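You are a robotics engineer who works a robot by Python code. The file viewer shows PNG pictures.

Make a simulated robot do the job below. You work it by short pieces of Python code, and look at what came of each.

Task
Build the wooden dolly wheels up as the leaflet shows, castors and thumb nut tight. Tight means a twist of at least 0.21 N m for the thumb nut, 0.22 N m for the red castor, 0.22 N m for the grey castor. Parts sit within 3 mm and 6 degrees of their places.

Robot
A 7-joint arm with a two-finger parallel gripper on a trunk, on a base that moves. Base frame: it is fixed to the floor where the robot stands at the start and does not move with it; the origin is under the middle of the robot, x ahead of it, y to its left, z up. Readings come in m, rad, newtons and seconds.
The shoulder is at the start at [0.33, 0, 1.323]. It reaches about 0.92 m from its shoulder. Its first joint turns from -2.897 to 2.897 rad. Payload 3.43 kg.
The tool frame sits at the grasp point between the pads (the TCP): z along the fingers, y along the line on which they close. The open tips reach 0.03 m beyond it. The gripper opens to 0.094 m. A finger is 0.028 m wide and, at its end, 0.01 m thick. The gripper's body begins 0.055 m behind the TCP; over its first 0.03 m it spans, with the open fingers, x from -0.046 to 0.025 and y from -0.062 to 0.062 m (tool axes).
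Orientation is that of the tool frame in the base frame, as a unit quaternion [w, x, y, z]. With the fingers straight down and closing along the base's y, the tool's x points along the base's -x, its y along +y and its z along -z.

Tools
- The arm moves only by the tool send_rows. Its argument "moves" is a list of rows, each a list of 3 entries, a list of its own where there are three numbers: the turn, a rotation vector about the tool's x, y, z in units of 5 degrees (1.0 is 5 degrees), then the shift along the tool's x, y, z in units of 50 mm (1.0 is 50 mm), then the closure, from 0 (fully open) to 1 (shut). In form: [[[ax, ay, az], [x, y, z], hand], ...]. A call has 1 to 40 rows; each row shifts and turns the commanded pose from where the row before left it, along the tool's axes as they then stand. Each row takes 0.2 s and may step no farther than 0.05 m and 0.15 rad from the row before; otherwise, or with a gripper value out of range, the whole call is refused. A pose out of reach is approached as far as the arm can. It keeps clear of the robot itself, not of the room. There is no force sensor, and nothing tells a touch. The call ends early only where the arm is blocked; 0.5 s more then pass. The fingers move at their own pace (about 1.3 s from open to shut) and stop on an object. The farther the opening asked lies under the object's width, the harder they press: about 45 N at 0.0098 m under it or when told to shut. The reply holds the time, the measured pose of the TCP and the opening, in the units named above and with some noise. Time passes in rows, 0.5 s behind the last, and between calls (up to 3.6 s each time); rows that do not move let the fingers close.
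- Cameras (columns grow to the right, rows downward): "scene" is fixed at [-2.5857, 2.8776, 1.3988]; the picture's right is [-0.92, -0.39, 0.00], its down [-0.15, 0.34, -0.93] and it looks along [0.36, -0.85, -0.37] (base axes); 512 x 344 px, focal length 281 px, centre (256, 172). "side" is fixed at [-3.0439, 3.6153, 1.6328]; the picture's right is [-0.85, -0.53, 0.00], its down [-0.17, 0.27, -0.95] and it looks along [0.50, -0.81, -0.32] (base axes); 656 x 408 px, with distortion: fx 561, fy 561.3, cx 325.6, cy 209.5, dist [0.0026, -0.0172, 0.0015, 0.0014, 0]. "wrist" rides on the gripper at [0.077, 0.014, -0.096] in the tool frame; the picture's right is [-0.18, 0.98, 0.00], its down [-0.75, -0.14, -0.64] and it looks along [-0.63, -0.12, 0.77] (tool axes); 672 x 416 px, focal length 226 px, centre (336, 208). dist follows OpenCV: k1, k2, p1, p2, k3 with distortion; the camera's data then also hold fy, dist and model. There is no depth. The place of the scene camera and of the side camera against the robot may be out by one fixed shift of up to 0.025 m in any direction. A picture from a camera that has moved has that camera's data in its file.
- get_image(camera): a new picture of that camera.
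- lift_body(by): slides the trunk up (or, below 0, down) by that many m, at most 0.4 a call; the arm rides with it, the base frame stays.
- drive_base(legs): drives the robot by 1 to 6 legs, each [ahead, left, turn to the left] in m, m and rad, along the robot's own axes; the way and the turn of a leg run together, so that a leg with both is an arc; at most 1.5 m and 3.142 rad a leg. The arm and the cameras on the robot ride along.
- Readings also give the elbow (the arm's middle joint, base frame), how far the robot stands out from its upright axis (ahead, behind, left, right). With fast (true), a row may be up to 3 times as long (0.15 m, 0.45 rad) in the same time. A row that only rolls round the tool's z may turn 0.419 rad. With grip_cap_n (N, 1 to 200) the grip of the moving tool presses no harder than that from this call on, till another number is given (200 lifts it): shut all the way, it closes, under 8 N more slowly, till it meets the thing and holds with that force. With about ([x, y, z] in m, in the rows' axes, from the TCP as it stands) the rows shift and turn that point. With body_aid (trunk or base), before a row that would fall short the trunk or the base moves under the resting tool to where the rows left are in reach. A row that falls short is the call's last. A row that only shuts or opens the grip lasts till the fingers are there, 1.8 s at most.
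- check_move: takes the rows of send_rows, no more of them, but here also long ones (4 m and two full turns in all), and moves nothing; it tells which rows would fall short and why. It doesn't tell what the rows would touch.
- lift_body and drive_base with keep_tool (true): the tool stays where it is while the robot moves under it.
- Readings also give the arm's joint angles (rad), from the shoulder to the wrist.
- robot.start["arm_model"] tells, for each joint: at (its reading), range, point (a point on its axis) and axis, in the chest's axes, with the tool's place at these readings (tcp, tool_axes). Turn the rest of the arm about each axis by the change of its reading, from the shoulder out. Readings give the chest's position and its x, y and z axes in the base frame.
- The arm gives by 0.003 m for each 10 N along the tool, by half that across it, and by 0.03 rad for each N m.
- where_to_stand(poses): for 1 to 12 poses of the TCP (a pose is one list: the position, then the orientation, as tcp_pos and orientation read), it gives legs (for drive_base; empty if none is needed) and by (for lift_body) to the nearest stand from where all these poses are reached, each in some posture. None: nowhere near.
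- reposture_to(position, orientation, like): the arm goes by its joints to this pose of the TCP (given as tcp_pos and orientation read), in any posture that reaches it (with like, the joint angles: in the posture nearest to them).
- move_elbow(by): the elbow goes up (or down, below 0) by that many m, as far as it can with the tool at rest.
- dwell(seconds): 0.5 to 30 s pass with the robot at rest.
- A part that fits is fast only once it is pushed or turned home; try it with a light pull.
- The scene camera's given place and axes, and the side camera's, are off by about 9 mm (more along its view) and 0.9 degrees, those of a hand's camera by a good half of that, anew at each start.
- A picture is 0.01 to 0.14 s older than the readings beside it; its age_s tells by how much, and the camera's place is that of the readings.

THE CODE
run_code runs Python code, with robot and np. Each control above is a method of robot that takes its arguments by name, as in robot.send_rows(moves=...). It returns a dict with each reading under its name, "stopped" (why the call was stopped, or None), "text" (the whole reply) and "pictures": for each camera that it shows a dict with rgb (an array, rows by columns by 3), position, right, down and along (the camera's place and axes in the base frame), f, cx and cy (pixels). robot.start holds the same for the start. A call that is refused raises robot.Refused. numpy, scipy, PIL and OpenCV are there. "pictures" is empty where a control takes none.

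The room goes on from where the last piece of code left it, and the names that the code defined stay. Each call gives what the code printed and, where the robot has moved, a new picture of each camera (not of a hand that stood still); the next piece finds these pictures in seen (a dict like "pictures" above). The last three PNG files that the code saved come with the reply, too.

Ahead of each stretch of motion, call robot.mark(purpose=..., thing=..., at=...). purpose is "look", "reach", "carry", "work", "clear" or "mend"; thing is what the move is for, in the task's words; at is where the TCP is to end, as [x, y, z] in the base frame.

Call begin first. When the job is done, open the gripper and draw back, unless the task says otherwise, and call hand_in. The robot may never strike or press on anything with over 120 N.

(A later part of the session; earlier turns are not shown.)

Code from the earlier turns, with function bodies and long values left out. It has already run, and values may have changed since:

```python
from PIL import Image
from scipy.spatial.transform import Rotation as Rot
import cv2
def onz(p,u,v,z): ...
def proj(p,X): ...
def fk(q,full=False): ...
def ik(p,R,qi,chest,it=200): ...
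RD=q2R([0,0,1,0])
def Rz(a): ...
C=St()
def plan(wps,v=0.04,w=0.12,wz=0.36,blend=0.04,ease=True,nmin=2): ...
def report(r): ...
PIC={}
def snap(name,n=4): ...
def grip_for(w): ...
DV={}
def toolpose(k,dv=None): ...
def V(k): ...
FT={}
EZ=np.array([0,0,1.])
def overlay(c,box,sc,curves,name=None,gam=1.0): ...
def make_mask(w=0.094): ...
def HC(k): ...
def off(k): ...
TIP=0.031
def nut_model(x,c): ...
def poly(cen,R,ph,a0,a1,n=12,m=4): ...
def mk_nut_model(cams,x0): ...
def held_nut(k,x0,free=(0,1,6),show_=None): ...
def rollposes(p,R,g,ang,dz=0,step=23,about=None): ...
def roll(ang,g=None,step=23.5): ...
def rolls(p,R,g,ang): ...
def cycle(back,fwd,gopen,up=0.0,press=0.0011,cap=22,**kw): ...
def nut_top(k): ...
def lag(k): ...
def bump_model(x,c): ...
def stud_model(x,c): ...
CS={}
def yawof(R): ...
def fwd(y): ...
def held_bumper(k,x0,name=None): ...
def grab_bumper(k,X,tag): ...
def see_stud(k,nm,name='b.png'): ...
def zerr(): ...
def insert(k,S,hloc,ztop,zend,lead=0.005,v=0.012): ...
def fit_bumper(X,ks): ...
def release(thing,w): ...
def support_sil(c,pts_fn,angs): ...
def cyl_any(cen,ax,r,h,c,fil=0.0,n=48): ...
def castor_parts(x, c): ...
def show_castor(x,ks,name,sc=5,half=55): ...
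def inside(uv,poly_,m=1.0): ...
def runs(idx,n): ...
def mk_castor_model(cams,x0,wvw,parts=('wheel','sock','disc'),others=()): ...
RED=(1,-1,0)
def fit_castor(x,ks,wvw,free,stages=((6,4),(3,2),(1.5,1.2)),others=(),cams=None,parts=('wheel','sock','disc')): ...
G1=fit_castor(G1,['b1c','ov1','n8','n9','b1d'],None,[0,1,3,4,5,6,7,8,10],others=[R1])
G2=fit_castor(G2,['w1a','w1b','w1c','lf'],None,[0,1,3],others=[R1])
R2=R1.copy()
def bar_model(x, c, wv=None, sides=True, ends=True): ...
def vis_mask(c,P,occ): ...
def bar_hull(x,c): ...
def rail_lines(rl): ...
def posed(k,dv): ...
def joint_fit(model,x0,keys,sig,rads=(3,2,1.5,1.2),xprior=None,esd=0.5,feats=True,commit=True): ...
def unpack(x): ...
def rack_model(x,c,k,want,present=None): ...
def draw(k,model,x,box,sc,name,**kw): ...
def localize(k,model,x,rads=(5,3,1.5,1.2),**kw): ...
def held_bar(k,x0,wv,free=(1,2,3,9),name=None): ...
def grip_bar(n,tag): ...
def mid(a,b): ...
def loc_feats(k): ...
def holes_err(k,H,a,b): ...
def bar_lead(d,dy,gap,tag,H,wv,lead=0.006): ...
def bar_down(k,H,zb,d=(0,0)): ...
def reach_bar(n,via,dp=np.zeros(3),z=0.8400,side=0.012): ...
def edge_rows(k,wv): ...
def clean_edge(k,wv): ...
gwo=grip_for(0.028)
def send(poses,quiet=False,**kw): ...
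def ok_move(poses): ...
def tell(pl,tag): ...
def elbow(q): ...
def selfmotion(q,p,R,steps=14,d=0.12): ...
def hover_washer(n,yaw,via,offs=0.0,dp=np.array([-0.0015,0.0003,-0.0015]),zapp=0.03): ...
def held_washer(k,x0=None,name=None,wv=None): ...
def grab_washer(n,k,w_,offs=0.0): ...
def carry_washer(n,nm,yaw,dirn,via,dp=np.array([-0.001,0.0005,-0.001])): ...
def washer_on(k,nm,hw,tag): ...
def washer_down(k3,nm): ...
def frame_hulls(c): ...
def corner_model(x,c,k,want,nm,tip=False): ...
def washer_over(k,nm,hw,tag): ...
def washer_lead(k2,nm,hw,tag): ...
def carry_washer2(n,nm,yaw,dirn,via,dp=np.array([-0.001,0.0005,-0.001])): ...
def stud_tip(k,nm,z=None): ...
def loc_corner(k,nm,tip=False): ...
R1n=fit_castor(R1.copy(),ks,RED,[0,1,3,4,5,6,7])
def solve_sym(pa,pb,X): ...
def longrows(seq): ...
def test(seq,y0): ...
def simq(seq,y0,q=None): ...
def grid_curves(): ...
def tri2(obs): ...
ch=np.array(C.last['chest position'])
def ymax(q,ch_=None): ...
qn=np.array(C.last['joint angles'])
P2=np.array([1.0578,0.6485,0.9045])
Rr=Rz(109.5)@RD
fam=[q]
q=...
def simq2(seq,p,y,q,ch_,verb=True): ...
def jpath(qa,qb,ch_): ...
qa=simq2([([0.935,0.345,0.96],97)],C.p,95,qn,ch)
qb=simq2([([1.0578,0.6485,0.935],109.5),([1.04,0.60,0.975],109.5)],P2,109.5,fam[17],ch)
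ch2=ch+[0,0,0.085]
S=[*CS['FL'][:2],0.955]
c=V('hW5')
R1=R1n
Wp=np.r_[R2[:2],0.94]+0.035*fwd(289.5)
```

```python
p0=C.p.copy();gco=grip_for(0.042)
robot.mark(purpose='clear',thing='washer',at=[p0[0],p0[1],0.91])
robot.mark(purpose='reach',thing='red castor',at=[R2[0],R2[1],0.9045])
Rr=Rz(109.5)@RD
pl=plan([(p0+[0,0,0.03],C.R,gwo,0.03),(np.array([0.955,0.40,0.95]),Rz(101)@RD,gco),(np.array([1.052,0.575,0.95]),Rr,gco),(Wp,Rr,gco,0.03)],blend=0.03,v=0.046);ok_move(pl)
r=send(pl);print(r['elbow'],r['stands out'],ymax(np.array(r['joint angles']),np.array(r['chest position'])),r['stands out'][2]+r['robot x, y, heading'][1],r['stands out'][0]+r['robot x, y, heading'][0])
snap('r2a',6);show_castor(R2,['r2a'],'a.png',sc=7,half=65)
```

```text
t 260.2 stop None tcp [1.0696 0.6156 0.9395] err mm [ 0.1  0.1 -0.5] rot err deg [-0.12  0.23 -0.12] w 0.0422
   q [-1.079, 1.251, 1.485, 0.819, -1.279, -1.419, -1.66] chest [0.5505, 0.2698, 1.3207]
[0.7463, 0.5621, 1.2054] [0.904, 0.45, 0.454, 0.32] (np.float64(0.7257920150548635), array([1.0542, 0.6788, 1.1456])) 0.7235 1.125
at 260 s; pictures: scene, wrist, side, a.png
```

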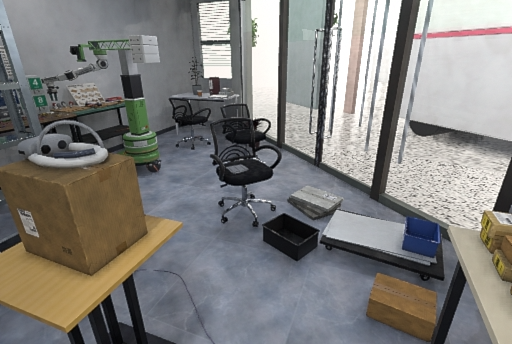

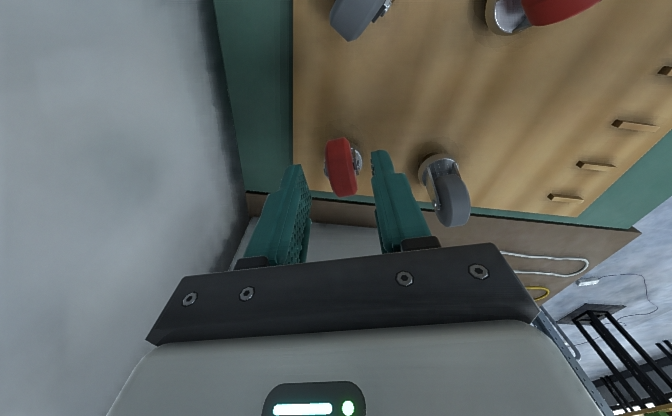

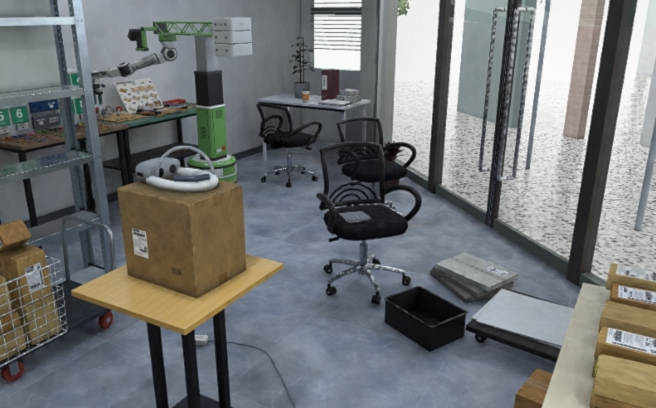

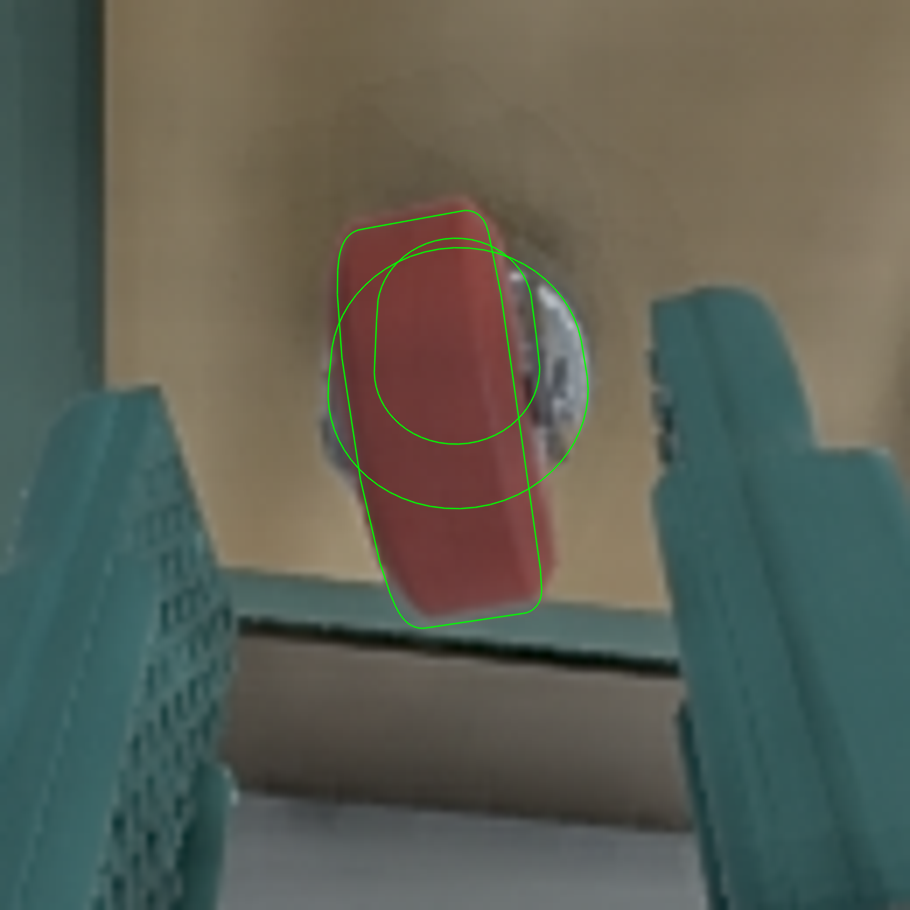

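```python
c=V('r2a');u0=proj(c,np.array(R2[:3])+[0,0,0.045]).astype(int)-65
for u in [(240,793),(685,830)]:print([np.round(onz(c,u0[0]+u[0]/7,u0[1]+u[1]/7,z),4) for z in (0.80,0.795)])
def hull_sil(cen,ax,prof,c,n=72):
    """outline of a convex solid of revolution; prof=[(r,h)] rings at +-h"""
    cen=np.array(cen);ax=np.array(ax)/np.linalg.norm(ax);o=c['position'];v=cen-o;v=v/np.linalg.norm(v)
    a=np.cross(v,EZ);a/=np.linalg.norm(a);b=np.cross(v,a)
    e1=np.cross(ax,[0.3,0.2,1.]);e1/=np.linalg.norm(e1);e2=np.cross(ax,e1);t=np.linspace(0,2*np.pi,120,endpoint=False)
    ring=np.cos(t)[:,None]*e1+np.sin(t)[:,None]*e2
    Q=np.vstack([cen+r*ring+h*ax for r,h in prof]);D=(cen-o)@v
    dq=(Q-o)@v;uv=np.c_[(Q-o)@a/dq,(Q-o)@b/dq]
    from scipy.spatial import ConvexHull
    hv=ConvexHull(uv).vertices;H=uv[hv];W=dq[hv];th=np.arctan2(H[:,1],H[:,0]);od=np.argsort(th);H=H[od];W=W[od];th=th[od]
    ts=np.linspace(-np.pi,np.pi,n,endpoint=False)+0.013;j=np.searchsorted(th,ts)%len(th);i=j-1
    d=np.c_[np.cos(ts),np.sin(ts)];E=H[j]-H[i];cr=lambda p,q:p[:,0]*q[:,1]-p[:,1]*q[:,0]
    s=cr(H[i],d)/cr(d,E);X=H[i]+s[:,None]*E;Wd=W[i]+s*(W[j]-W[i])
    P=o+Wd[:,None]*(v+X[:,:1]*a+X[:,1:]*b);nn=np.c_[E[:,1],-E[:,0]];nn/=np.linalg.norm(nn,axis=1)[:,None]
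    N=nn[:,:1]*a+nn[:,1:]*b-(nn*X).sum(1)[:,None]*v;return P,N/np.linalg.norm(N,axis=1)[:,None]
def castor_parts(x,c):
    # x,y,z0,phi, e,zc,R,hw(tread), rs,hs, rd,zd0,zd1, R2,hw2, tilt x, tilt y
    o=np.array(x[:3]);T=Rot.from_rotvec([x[15],x[16],0]).as_matrix();f=T@np.array([np.cos(x[3]),np.sin(x[3]),0]);ez=T[:,2];l=np.cross(ez,f)
    return dict(wheel=hull_sil(o+f*x[4]+ez*x[5],l,[(x[6],x[7]),(x[6],-x[7]),(x[13],x[14]),(x[13],-x[14])],c,96),sock=cyl_any(o+ez*x[9]/2,ez,x[8],x[9]/2,c,0.0003,60),disc=cyl_any(o+ez*(x[11]+x[12])/2,ez,x[10],(x[12]-x[11])/2,c,0.0015,60))
ext=lambda X:np.r_[X[:7],0.007,X[8:13],0.020,0.0102,0,0]
R1,R2,G1,G2=[ext(X) for X in (R1,R2,G1,G2)]
R2a=fit_castor(R2.copy(),['r2a'],RED,[0,1,3,6,7,13,14],parts=('wheel',));print(np.round(R2a*1000,1),np.degrees(R2a[3]))
show_castor(R2a,['r2a'],'a.png',sc=9,half=50)
R1a=fit_castor(R1.copy(),['hW4','hW5','gW4','gW5'],RED,[0,1,3,5,6,7,13,14],parts=('wheel',));print(np.round(R1a*1000,1),np.degrees(R1a[3]))
show_castor(G1,['r2a'],'b.png',sc=9,half=50)
```

```text
[array([1.0827, 0.7642, 0.8   ]), array([1.0827, 0.769 , 0.795 ])]
[array([0.9898, 0.7603, 0.8   ]), array([0.9879, 0.765 , 0.795 ])]
  fit n 42 med res 0.099
[1057.   646.9  807.5 5084.7   12.2   55.9   24.8    6.6   12.2   20.    18.7   17.2   28.8   21.8    9.2    0.     0. ] 291.32918300483317
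  fit n 139 med res 0.168
[ 961.8  510.2  807.5 4133.1   12.2   56.    24.8    6.4   12.2   20.    18.7   17.2   28.8   20.7   10.4    0.     0. ] 236.80986968580706
at 260 s; pictures: a.png, b.png
```

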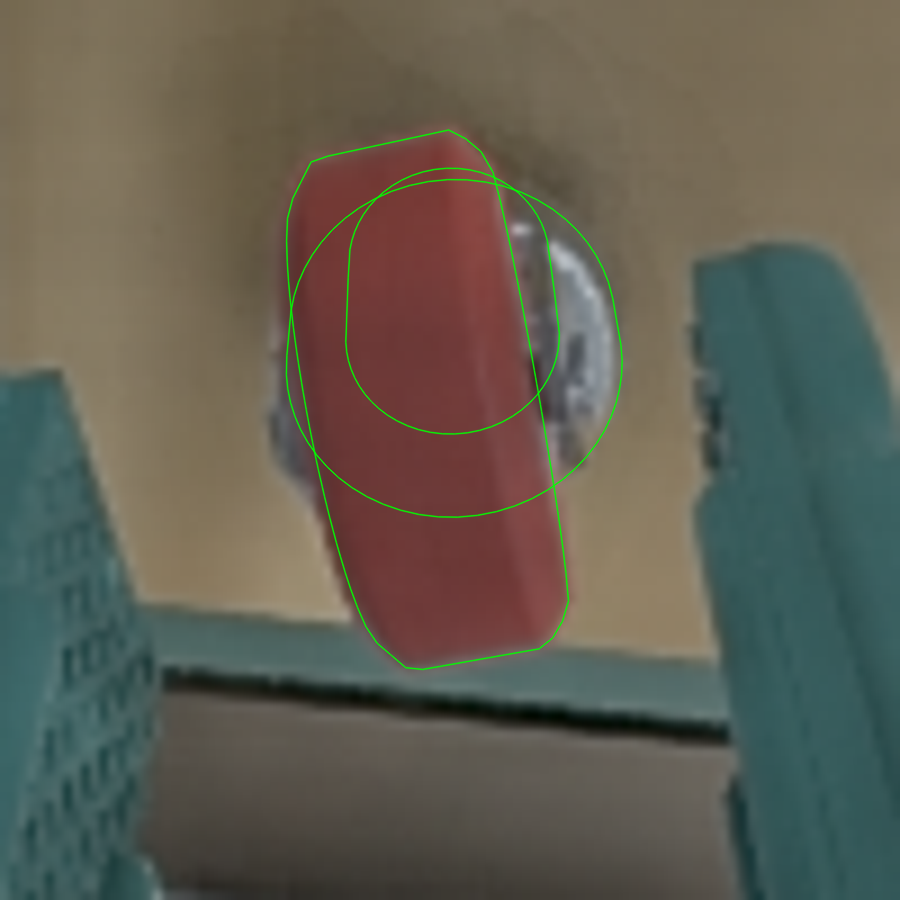

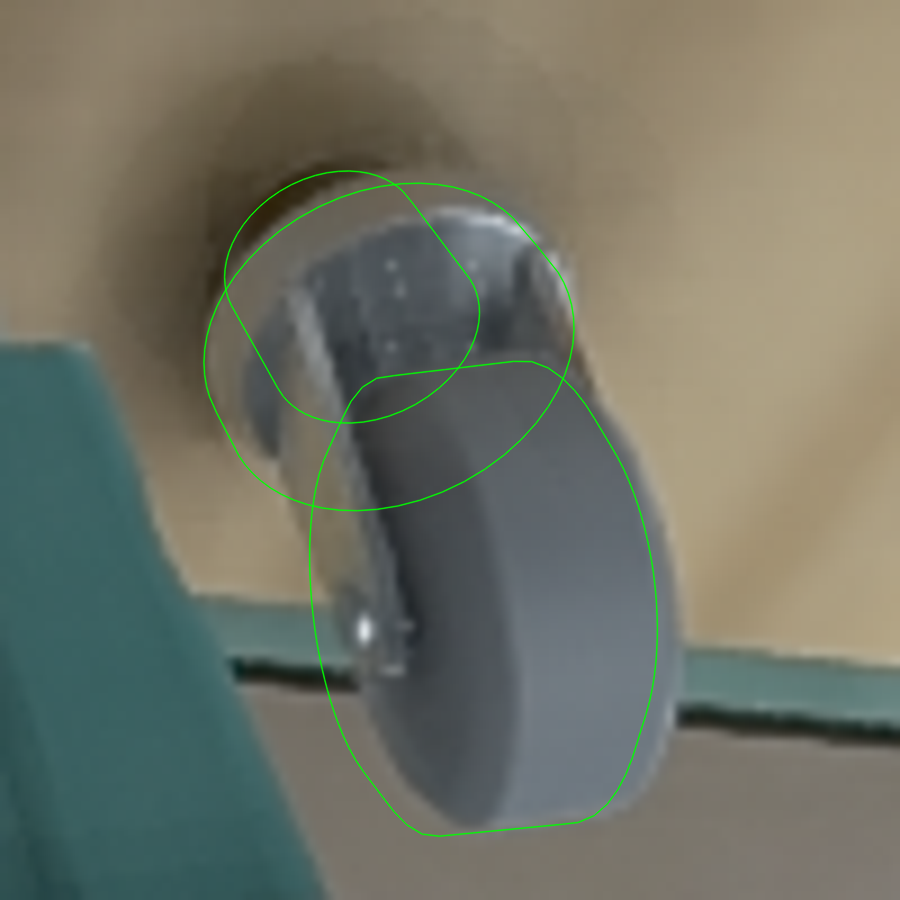

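```python
r=robot.move_elbow(by=-0.115);C.last=r;report(r)
q=np.array(r['joint angles']);ch=np.array(r['chest position']);print(r['elbow'],r['stands out'][2]+r['robot x, y, heading'][1],ymax(q)[0])
print(r['text'][:300])
snap('r2b',6);print(off('r2b'))
simq2([([1.057,0.647,0.9045],111)],C.p,109.5,q,ch)
R2b=fit_castor(R2a.copy(),['r2b'],RED,[0,1,3,6,7,13,14],parts=('wheel',));print(np.round(R2b*1000,1),np.degrees(R2b[3]))
show_castor(R2b,['r2b'],'a.png',sc=9,half=50)
```

```text
t 262.5 stop None tcp [1.0697 0.6153 0.9393] err mm [ 0.2 -0.2 -0.7] rot err deg [-0.12  0.23 -0.12] w 0.0422
   q [-0.763, 0.829, 0.15, 1.009, -0.115, -1.834, -1.279] chest [0.5505, 0.2697, 1.3207]
[0.7677, 0.4741, 1.0978] 0.7196 0.71591822565101
clock: 262.5
tcp_pos: [1.0697, 0.6153, 0.9393]
orientation: [0.002, 0.816, -0.578, -0.001]
grip_width: 0.0422
joint angles: [-0.763, 0.829, 0.15, 1.009, -0.115, -1.834, -1.279]
elbow: [0.7677, 0.4741, 1.0978]
trunk travel left (down, up): [-0.516, 0.094]
robot x, y, heading: [0.221, 0.2696, 0.002]
s
(array([-0.0022,  0.001 ,  0.0005]), array([-0.0018,  0.0041, -0.0029]))
[1.057 0.647 0.904] 111 [-0.8   0.84  0.13  0.88 -0.09 -1.71 -1.24] elbow [0.764 0.481 1.101] ymax 0.744 e 0.0000
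  fit n 42 med res 0.085
[1057.   646.9  807.5 5084.    12.2   55.9   24.8    6.8   12.2   20.    18.7   17.2   28.8   21.5    9.2    0.     0. ] 291.2910598576572
at 263 s; pictures: scene, wrist, side, a.png
```

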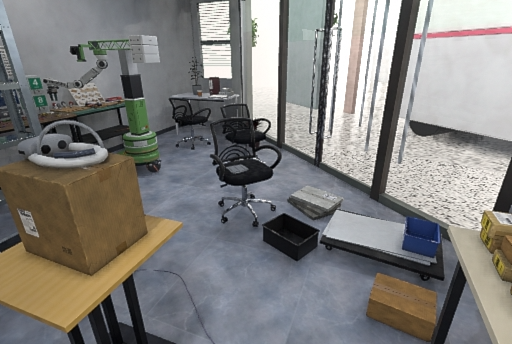

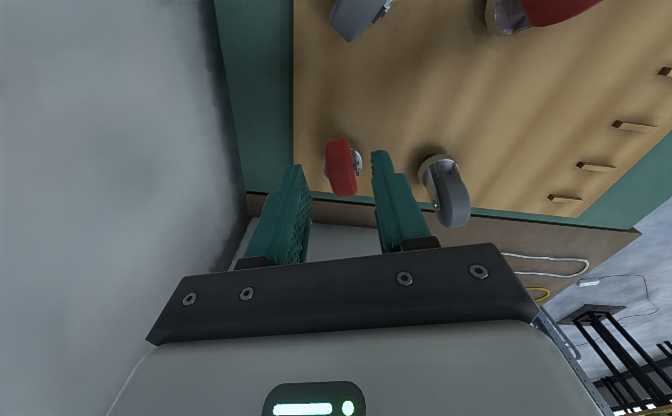

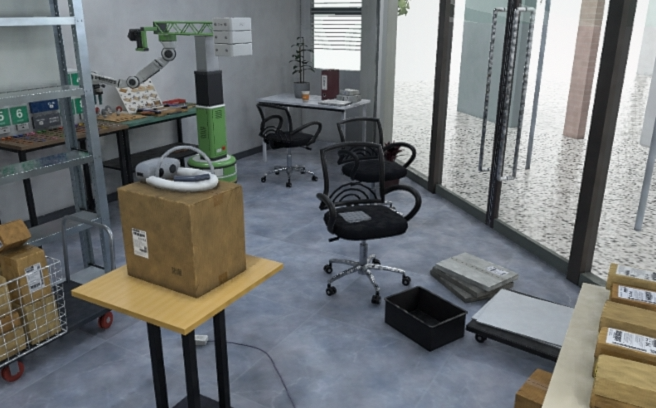

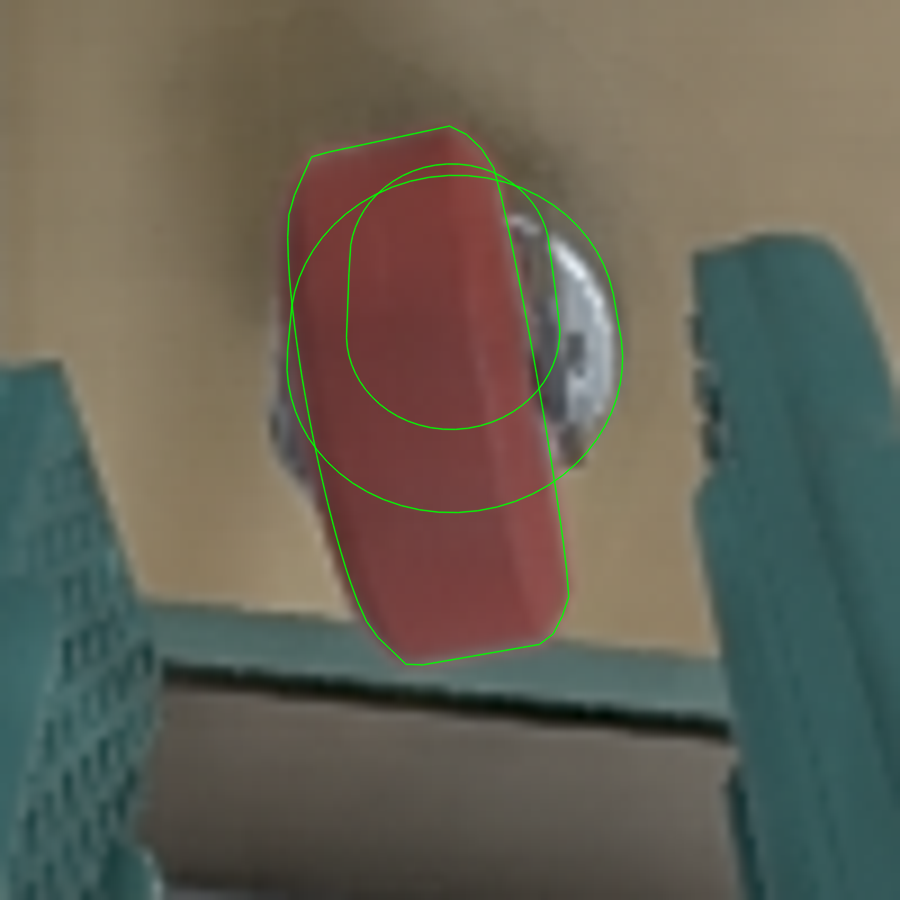

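```python
def cframe(x):
    o=np.array(x[:3]);T=Rot.from_rotvec([x[15],x[16],0]).as_matrix();f=T@np.array([np.cos(x[3]),np.sin(x[3]),0]);ez=T[:,2];return o,f,np.cross(ez,f),ez
FORK=[(-0.012,0.027),(0.014,0.027),(0.0214,0.056),(0.013,0.0635),(0.003,0.055)]
def fork_hulls(x,c):
    o,f,l,ez=cframe(x);out={}
    for s in(1,-1):
        Q=[o+f*a+ez*z+l*s*b for a,z in FORK for b in(0.0103,0.013)]+[o+f*(0.0125+0.005*np.cos(t))+ez*(0.055+0.005*np.sin(t))+l*s*0.0145 for t in np.arange(8)*np.pi/4]
        out[s]=cv2.convexHull(proj(c,np.array(Q)).astype(np.float32))[:,0]
    return out
def castor_hulls(x,c):
    return [proj(c,P) for P,N in castor_parts(x,c).values()]+list(fork_hulls(x,c).values())
def mk_castor_model(cams,x0,wvw,parts=('wheel','sock','disc'),others=()):
    sel={}
    for c in cams:
        pr=castor_parts(x0,c);uv={k:proj(c,v[0]) for k,v in pr.items()};sl=[];o,f,l,ez=cframe(x0);fh=fork_hulls(x0,c);cl=(c['position']-o)@l
        for k in parts:
            ok=np.ones(len(uv[k]),bool)
            if k=='wheel':
                for s in(1,-1):
                    if s*cl>0.009:ok&=~inside(uv[k],fh[s],0.5)
                if wvw is not RED:
                    ok&=~inside(uv[k],uv['disc'])&~inside(uv[k],fh[1])&~inside(uv[k],fh[-1])
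            if k=='disc':ok&=~inside(uv[k],uv['wheel'],1.5)&~inside(uv[k],fh[1],1)&~inside(uv[k],fh[-1],1)
            if k=='sock':ok&=~inside(uv[k],uv['disc'],1.5)&~inside(uv[k],uv['wheel'],1.5)
            sl+=[(k,r_) for r_ in runs(np.nonzero(ok)[0],len(ok))]
        sel[id(c)]=sl
    def md(x,c):
        pr=castor_parts(x,c)
        return [(pr[k][0][r_],pr[k][1][r_],{'wheel':wvw,'disc':(-0.3,0,1),'sock':(-.4,-.4,-.2)}[k]) for k,r_ in sel[id(c)]]
    return md
print(RED)
R2c=fit_castor(R2b.copy(),['r2b'],RED,[0,1,3,6,7,13,14],parts=('wheel',));print(np.round(R2c*1000,1),np.degrees(R2c[3]))
def show_castor(x,ks,name,sc=5,half=55,fork=True):
    ims=[]
    for k in ks:
        c=V(k) if isinstance(k,str) else k;u=proj(c,np.array(x[:3])+[0,0,0.045]).astype(int);o,f,l,ez=cframe(x)
        cv=[(np.vstack([P,P[:1]]),(0,255,0)) for P,N in castor_parts(x,c).values()]
        if fork:cv+=[(np.array([o+f*a+ez*z+l*s*0.0127 for a,z in FORK+FORK[:1]]),(255,255,0)) for s in(1,-1)]
        ims.append(overlay(c,(u[0]-half,u[1]-half,u[0]+half,u[1]+half),sc,cv,gam=0.7))
    Image.fromarray(np.hstack(ims)).save(name)
show_castor(R2c,['r2b'],'a.png',sc=11,half=42)
show_castor(R1a,['hW4'],'b.png',sc=6,half=80)
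```

```text
(1, -1, 0)
  fit n 73 med res 0.107
[1057.2  647.   807.5 5085.9   12.2   55.9   24.8    7.    12.2   20.    18.7   17.2   28.8   20.5    9.7    0.     0. ] 291.40073505721756
at 263 s; pictures: a.png, b.png
```

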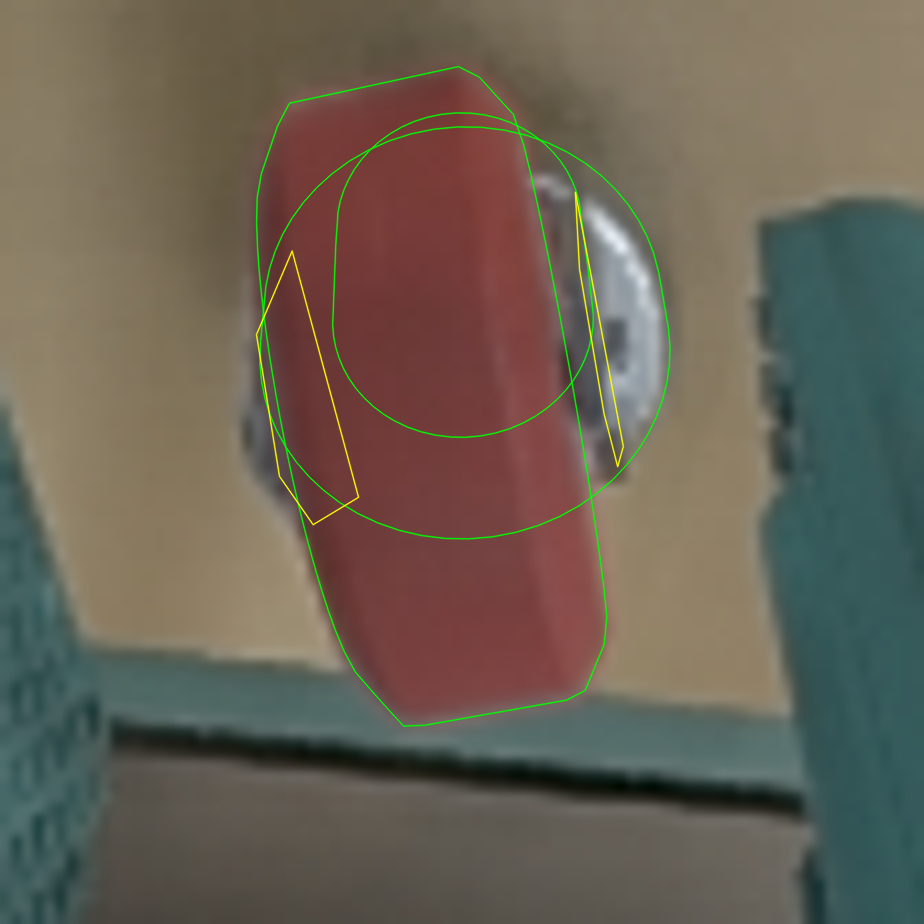

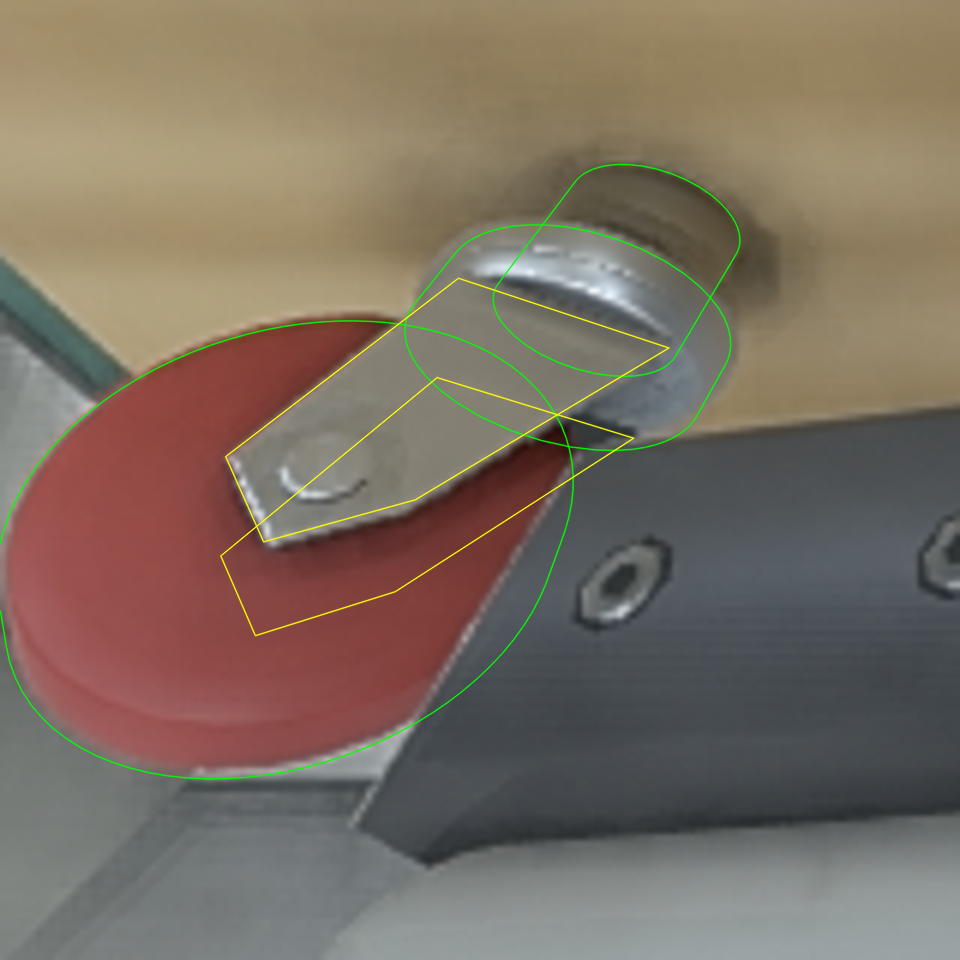

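```python
def visible(X,k):
    p=PIC[k]
    if 'cp' not in p:return False
    c=V(k);mk=make_mask(p.get('w',0.094));fr=[]
    if (np.array(X[:3])+[0,0,.05]-c['position'])@c['along']<0.06:return False
    for P,N in castor_parts(X,c).values():
        u=proj(c,P);ok=(u[:,0]>3)&(u[:,0]<668)&(u[:,1]>3)&(u[:,1]<412);ok[ok]=mk[u[ok,1].astype(int),u[ok,0].astype(int)]>0;fr.append(ok.mean())
    return min(fr)>0.55 and np.linalg.norm(np.array(X[:3])-c['position'])<0.33
for nm,X in dict(R1=R1a,R2=R2c,G1=G1,G2=G2).items():
    print(nm,[(k_,len([1 for f in FT.values() if k_ in f['obs']])) for k_ in PIC if visible(X,k_)])
```

```text
R1 [('w1a', 5), ('w1b', 3), ('w1c', 2), ('w1d', 0), ('b4a', 1), ('b4b', 0), ('hW4', 4), ('gW4', 0), ('hW5', 0), ('gW5', 0)]
R2 [('r2a', 0), ('r2b', 0)]
G1 []
G2 [('b4a', 1)]
at 263 s; pictures: none, as the robot has not moved
```

```python
def castor_jm(x0,free,wvw,parts=('wheel','sock','disc')):
    cache={}
    def md(y,c,k,want):
        x=x0.copy();x[free]=y;pr=castor_parts(x,c)
        if want:
            uv={n:proj(c,v[0]) for n,v in pr.items()};o,f,l,ez=cframe(x);fh=fork_hulls(x,c);cl=(c['position']-o)@l;S={}
            for n in parts:
                ok=np.ones(len(uv[n]),bool)
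                if n=='wheel':
                    for s in(1,-1):
                        if s*cl>0.009:ok&=~inside(uv[n],fh[s],0.5)
                    if wvw is not RED:ok&=~inside(uv[n],uv['disc'])&~inside(uv[n],fh[1])&~inside(uv[n],fh[-1])
                if n=='disc':ok&=~inside(uv[n],uv['wheel'],1.5)&~inside(uv[n],fh[1],1)&~inside(uv[n],fh[-1],1)
                if n=='sock':ok&=~inside(uv[n],uv['disc'],1.5)&~inside(uv[n],uv['wheel'],1.5)
                S[n]=ok
            cache[k]=S
        return [(pr[n][0],pr[n][1],{'wheel':wvw,'disc':(-0.3,0,1),'sock':(-.4,-.4,-.2)}[n],cache[k][n]) for n in parts]
    return md
ks=['w1a','w1b','w1c','b4a','hW4','hW5'];free=[0,1,3,4,5,6,7,8,10,11,12,13,14]
x0=R1a.copy();x0[[7,13,14]]=R2c[[7,13,14]]
y=joint_fit(castor_jm(x0,free,RED),x0[free],ks,None,rads=(3,2,1.5,1.2),commit=False,xprior=lambda y:(y-x0[free])/np.array([3,3,50,1.5,1.5,.5,.3,1,1,3,3,.7,.4])*1000)
R1j=x0.copy();R1j[free]=y;print(np.round(R1j*1000,1),np.degrees(R1j[3]))
show_castor(R1j,['w1a','b4a','hW4'],'b.png',sc=4,half=60)
```

```text
w1a feat 5 edges 121 dv [-0.01  0.02 -0.03] [-0.003 -0.007  0.002] sd [0.11 0.12 0.2 ] [0.052 0.048 0.027]
   w1b feat 3 edges 133 dv [ 0.03  0.03 -0.04] [ 0.016  0.028 -0.022] sd [0.1  0.13 0.19] [0.055 0.044 0.03 ]
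   w1c feat 2 edges 126 dv [ 0.28  0.21 -0.39] [ 0.035  0.015 -0.016] sd [0.17 0.17 0.24] [0.06  0.05  0.035]
   b4a feat 0 edges 63 dv [-0.86 -0.14  0.79] [ 0.013  0.025 -0.01 ] sd [0.25 0.15 0.51] [0.068 0.068 0.067]
   hW4 feat 4 edges 99 dv [-0.11  0.    0.31] [0.045 0.02  0.019] sd [0.18 0.11 0.22] [0.044 0.063 0.03 ]
   hW5 feat 0 edges 62 dv [-0.22  0.68 -0.89] [ 0.013  0.012 -0.008] sd [0.24 0.13 0.23] [0.068 0.068 0.067]
[ 961.9  510.5  807.5 4128.    12.4   55.5   24.7    6.7   12.5   20.    18.    16.2   29.8   20.7    9.9    0.     0. ] 236.51949756297864
at 263 s; pictures: b.png
```

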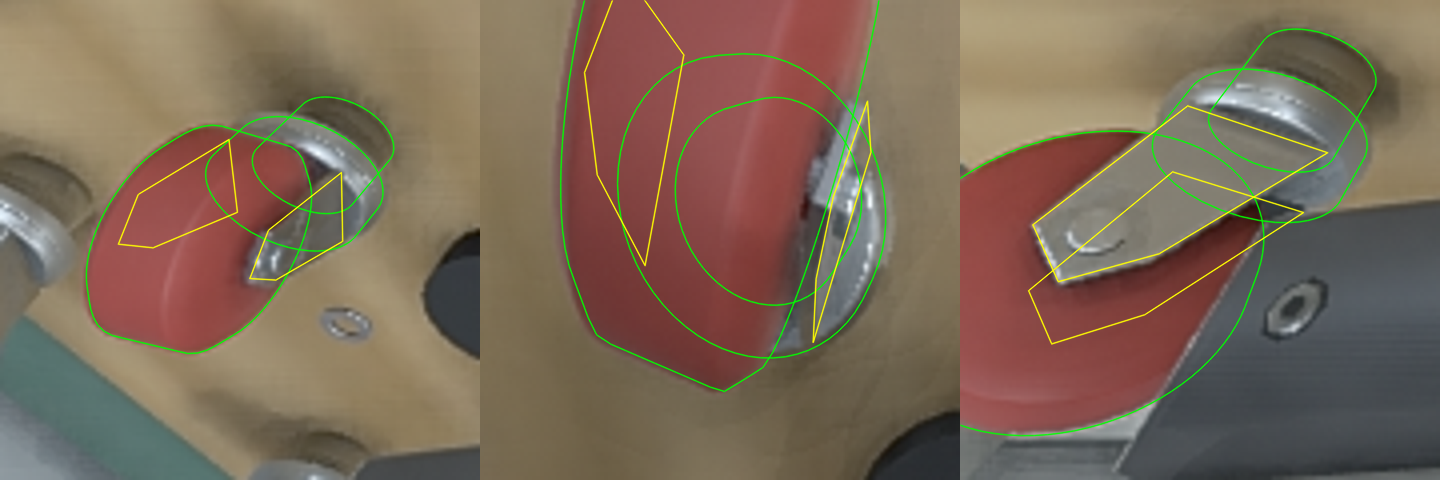

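```python
DIM=np.array([0,0,0.8075,0,0.0123,0.0555,0.0248,0.0068,0.0123,0.02,0.0184,0.017,0.029,0.0207,0.0099,0,0])
def nominal(X):
    x=DIM.copy();x[[0,1,2,3]]=np.array(X)[[0,1,2,3]];return x
DV['r2b']=np.array([0,0,-0.0005,0,0,0.])
R2=fit_castor(nominal(R2c),['r2b'],RED,[0,1,3],parts=('wheel',));print(R2[:2],np.degrees(R2[3]))
ZG=0.0655+TIP
def to_grasp(k,X,yaw,g,via=True):
    t,Rt=toolpose(k);tg=C.p+np.array([X[0],X[1],X[2]+ZG])-t
    dy=yaw-np.degrees(np.arctan2(*(Rt@RD.T)[[1,0],0]));dy=(dy+180)%360-180;Rr=Rz(dy)@C.R
    mid=np.r_[0.3*C.p[:2]+0.7*tg[:2],0.55*C.p[2]+0.45*tg[2]]
    pl=plan([(mid,Rr,g,0.02),(tg,Rr,g,0.012)],blend=0.01,v=0.02);ok_move(pl);return send(pl)
def in_hand(k,X):
    t,Rt=toolpose(k);Rh=Rt@RD.T;o,f,l,ez=cframe(X);rel=Rh.T@(o-t);fh=Rh.T@f
    print('socket foot in hand mm',np.round(rel*1000,2),'wheel dir',round(np.degrees(np.arctan2(fh[1],fh[0])),2),'axis',np.round(np.degrees(Rh.T@ez)[:2],2));return rel
r=to_grasp('r2b',R2,np.degrees(R2[3])-180,gco);print(r['stands out'][2]+r['robot x, y, heading'][1])
snap('r2c',6);print(off('r2c'))
X=fit_castor(R2.copy(),['r2c'],RED,[0,1,3],parts=('wheel',));in_hand('r2c',X)
X2=fit_castor(R2.copy(),['r2c'],RED,[0,1,2,3],parts=('wheel',));in_hand('r2c',X2)
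show_castor(X,['r2c'],'a.png',sc=7,half=60)
```

```text
fit n 73 med res 0.144
[1.0573 0.6471] 290.7945640072818
t 263.9 stop None tcp [1.0606 0.6464 0.9045] err mm [1.1 0.3 0.5] rot err deg [-0.12  0.22 -0.34] w 0.0422
   q [-0.785, 0.85, 0.122, 0.855, -0.091, -1.707, -1.239] chest [0.5505, 0.2698, 1.3208]
0.7444999999999999
(array([-0.0004,  0.0016, -0.0004]), array([-0.0001,  0.0055, -0.0068]))
  fit n 58 med res 0.172
socket foot in hand mm [  0.8   -0.02 -96.07] wheel dir -179.8 axis [0.1 0.3]
  fit n 58 med res 0.115
socket foot in hand mm [  1.14  -0.06 -96.92] wheel dir -179.56 axis [0.1 0.3]
at 264 s; pictures: scene, wrist, side, a.png
```

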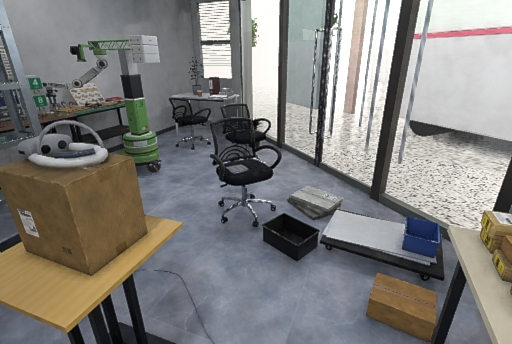

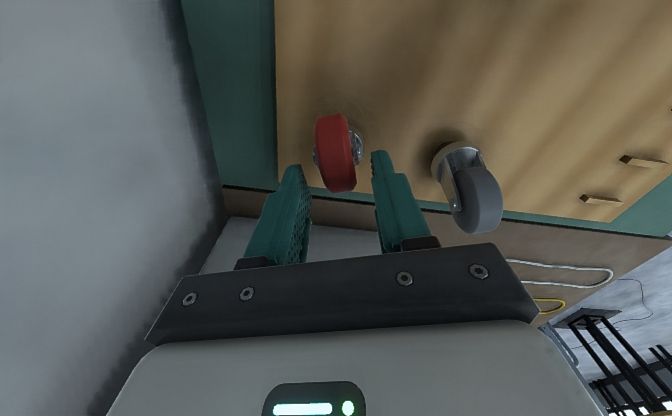

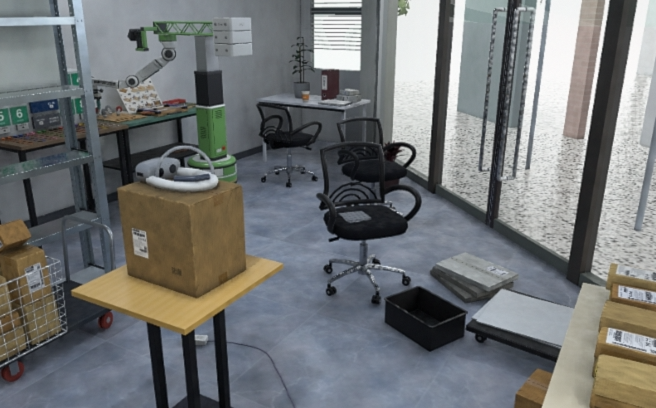

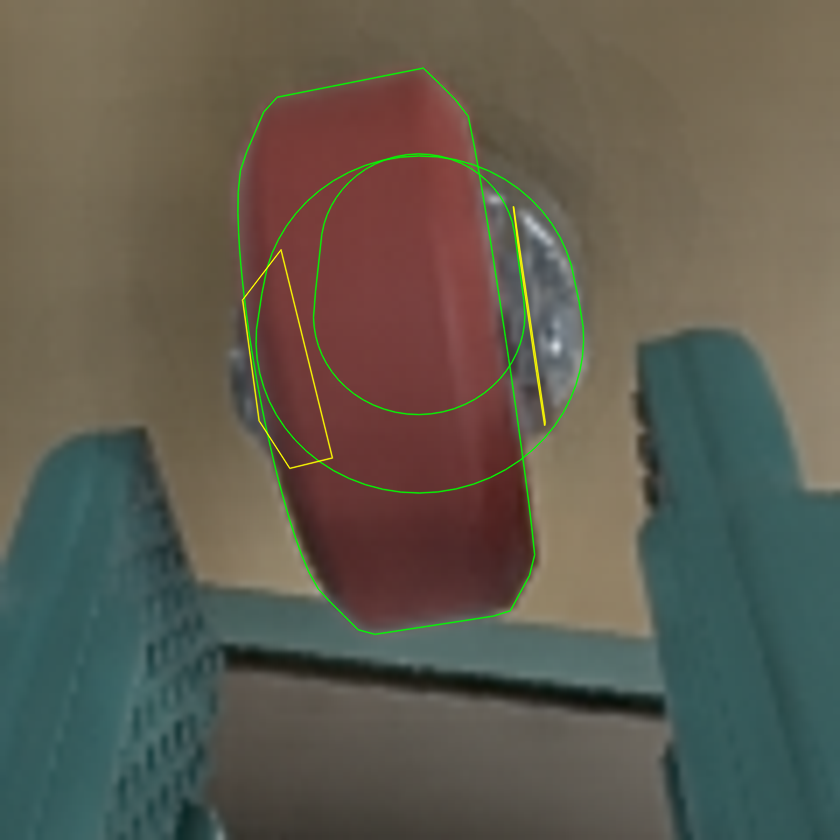

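```python
a=C.p+0.0009*fwd(yawof(C.R))
r=send([(a,C.R,C.g),(a,C.R,1.0)],grip_cap_n=30)
snap('r2d',6);print(off('r2d'))
def held_castor(k,wvw,x0,name=None,free=(0,1,2,3),parts=('wheel',)):
    hc=HC(k);X=fit_castor(x0.copy(),[k],wvw,list(free),cams=[hc],parts=parts)
    print('in hand mm',np.round(X[:3]*1000,2),'phi',round(np.degrees(X[3]),2),'tilt',np.round(np.degrees(X[15:17]),2))
    if name:show_castor(X,[hc],name,sc=8,half=55)
    return X
H0=nominal([0,0,-0.0965,np.pi])
H=held_castor('r2d',RED,H0,'a.png')
```

```text
t 265.9 stop None tcp [1.0604 0.6481 0.9035] err mm [ 1.2  1.2 -0.5] rot err deg [ 0.04  0.25 -0.34] w 0.0195
   q [-0.787, 0.85, 0.122, 0.857, -0.089, -1.705, -1.237] chest [0.5505, 0.2698, 1.3207]
(array([-0.0009,  0.0004, -0.0002]), array([ 0.0004,  0.0049, -0.0059]))
  fit n 41 med res 0.07
in hand mm [ -0.13  -0.55 -96.49] phi 179.43 tilt [0. 0.]
at 266 s; pictures: scene, wrist, side, a.png
```

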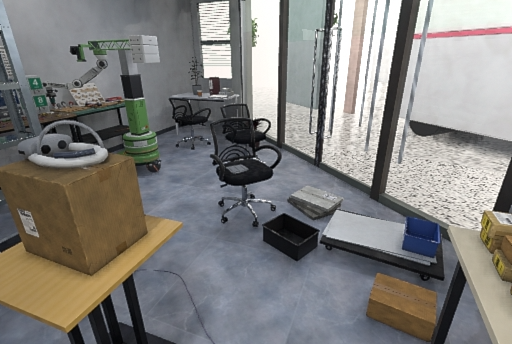

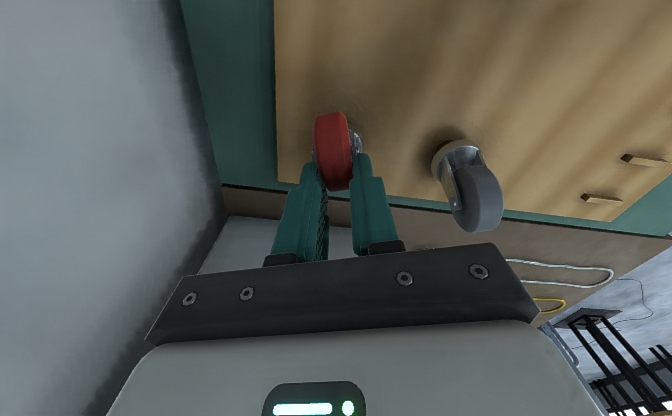

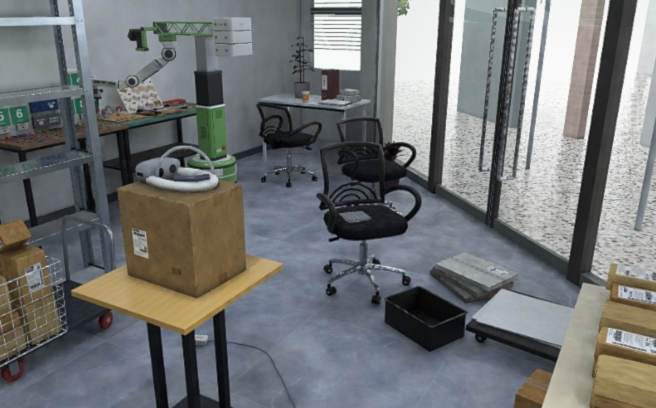

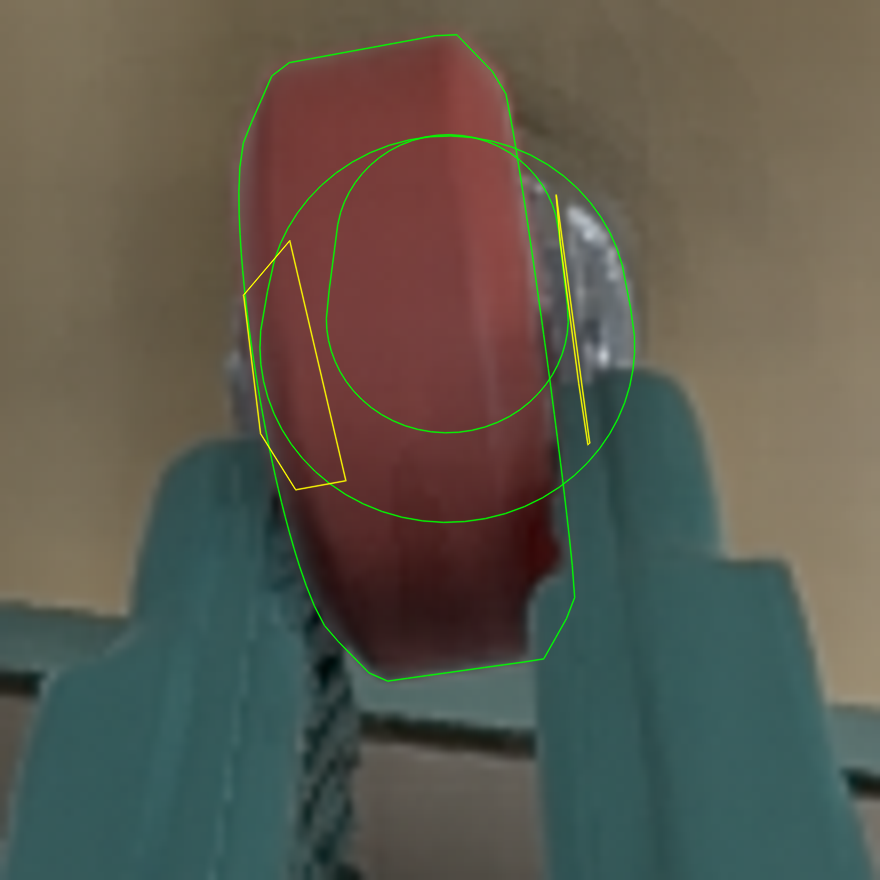

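```python
y0=yawof(C.R);q=np.array(C.last['joint angles']);ch=np.array(C.last['chest position']);print(y0)
S=[*CS['FL'][:2],0.955]
for ys in (120,135,150,165):
    seq=[([1.055,0.635,0.95],y0),([1.03,0.58,1.0],y0),([0.95,0.40,0.99],ys),(S,ys),(S,ys-360),(S,ys-40)]
    print(ys);test(seq,y0)
simq2(seq,C.p,y0,q,ch);print()
simq2([([1.03,0.58,1.0],y0),([0.95,0.40,0.99],150),(S,150),(S,-210),(S,150),(S,-210)],C.p+[0,0,0.085],y0,q,ch+[0,0,0.085]);
```

```text
110.95947537348349
120
would fall short: row 7, 8 (row 7: the arm would meet the robot's body; short by 0.0 m and 0.297 rad; another posture of the arm reaches the last pose; with body_aid the robot looks for a place from which the rows are in reach)
135
every row is in reach
150
would fall short: row 7, 8 (row 7: joint 6, 7 at its end (1 is at the shoulder); short by 0.001 m and 1.763 rad; another posture of the arm reaches the last pose; with body_aid the robot looks for a place from which the rows are in reach)
165
would fall short: row 7, 8 (row 7: joint 6, 7 at its end (1 is at the shoulder); short by 0.002 m and 1.501 rad; another posture of the arm reaches the last pose; with body_aid the robot looks for a place from which the rows are in reach)
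[1.055 0.635 0.95 ] 110.95947537348349 [-0.8   0.83  0.15  1.04 -0.11 -1.86 -1.27] elbow [0.762 0.48  1.097] ymax 0.733 e 0.0000
[1.03 0.58 1.  ] 110.95947537348349 [-1.03  0.84  0.62  1.32 -0.49 -2.01 -1.57] elbow [0.722 0.513 1.096] ymax 0.688 e 0.0000
[0.95 0.4  0.99] 165 [-1.23  0.72  1.11  1.89 -0.75 -2.01 -3.  ] elbow [0.667 0.5   1.052] ymax 0.510 e 0.0445
[0.921 0.314 0.955] 165 [-1.16  0.46  1.11  2.05 -0.5  -2.01 -3.  ] elbow [0.653 0.421 0.996] ymax 0.422 e 0.0775
[0.921 0.314 0.955] -195 [-1.04  1.54  2.01  1.94 -1.38 -1.17  2.46] elbow [0.766 0.572 1.294] ymax 0.399 e 0.0000
[0.921 0.314 0.955] 125 [-1.24  0.81  1.46  1.98 -0.87 -1.93 -2.75] elbow [0.673 0.514 1.067] ymax 0.416 e 0.0000

[1.03 0.58 1.  ] 110.95947537348349 [-0.8   0.64  0.19  1.28 -0.12 -1.91 -1.33] elbow [0.731 0.445 1.131] ymax 0.680 e 0.0000
[0.95 0.4  0.99] 150 [-1.28  0.49  1.09  1.82 -0.48 -2.01 -2.6 ] elbow [0.637 0.441 1.086] ymax 0.512 e 0.0000
[0.921 0.314 0.955] 150 [-1.37  0.31  1.29  1.93 -0.33 -2.   -2.67] elbow [0.61  0.382 1.056] ymax 0.426 e 0.0000
[0.921 0.314 0.955] -210 [-0.96  1.46  2.18  1.79 -1.29 -1.01  2.72] elbow [0.786 0.552 1.344] ymax 0.398 e 0.0000
[0.921 0.314 0.955] 150 [-1.37  0.34  1.32  1.93 -0.36 -1.99 -2.7 ] elbow [0.612 0.391 1.059] ymax 0.425 e 0.0000
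[0.921 0.314 0.955] -210 [-0.95  1.47  2.2   1.79 -1.3  -0.99  2.71] elbow [0.789 0.551 1.348] ymax 0.398 e 0.0000
at 266 s; pictures: scene, wrist, side
```

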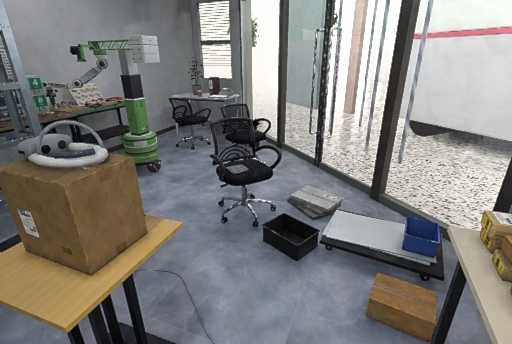

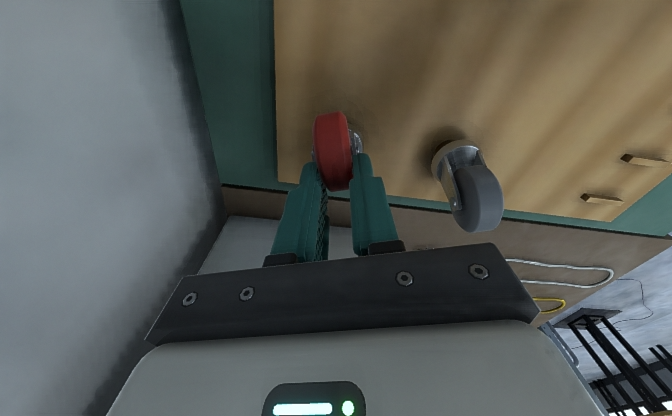

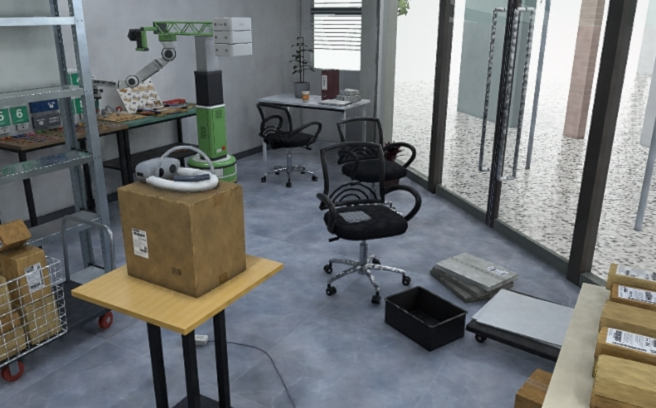

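```python
robot.mark(purpose='carry',thing='red castor',at=[*CS['FL'][:2],0.955])
zc0=C.last['chest position'][2];z0=C.last['tcp_pos'][2]
r=robot.lift_body(by=0.088);C.last=r;C.p=C.p+[0,0,0.088];report(r);print(r['chest position'][2]-zc0,r['tcp_pos'][2]-z0,r['text'][:200])
snap('r2e',6);print(off('r2e'))
H=held_castor('r2e',RED,H,'a.png')
y0=yawof(C.R);q=np.array(C.last['joint angles']);ch=np.array(C.last['chest position'])
for ys in (125,135,145,155):
    seq=[([1.03,0.58,1.005],y0),([0.95,0.40,0.995],ys),(S,ys),(S,ys-360),(S,ys-40)]
    print(ys);test(seq,y0)
```

```text
t 267.7 stop None tcp [1.0603 0.6469 0.9927] err mm [ 1.1 -0.   0.7] rot err deg [ 0.04  0.25 -0.34] w 0.0195
   q [-0.789, 0.85, 0.126, 0.859, -0.093, -1.707, -1.239] chest [0.5504, 0.2712, 1.407]
0.08630000000000004 0.08920000000000006 clock: 267.7
tcp_pos: [1.0603, 0.6469, 0.9927]
orientation: [0.001, 0.822, -0.569, -0.002]
grip_width: 0.0195
joint angles: [-0.789, 0.85, 0.126, 0.859, -0.093, -1.707, -1.239]
elbow: [0.7667, 0.4824,
(array([-0.001 ,  0.001 ,  0.0011]), array([ 0.0013,  0.0035, -0.0042]))
  fit n 41 med res 0.128
in hand mm [  0.13  -0.53 -97.  ] phi 179.53 tilt [0. 0.]
125
would fall short: row 6 (row 6: the arm would meet the robot's body; short by 0.0 m and 0.122 rad; another posture of the arm reaches the last pose; with body_aid the robot looks for a place from which the rows are in reach)
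135
every row is in reach
145
every row is in reach
155
every row is in reach
at 268 s; pictures: scene, wrist, side, a.png
```

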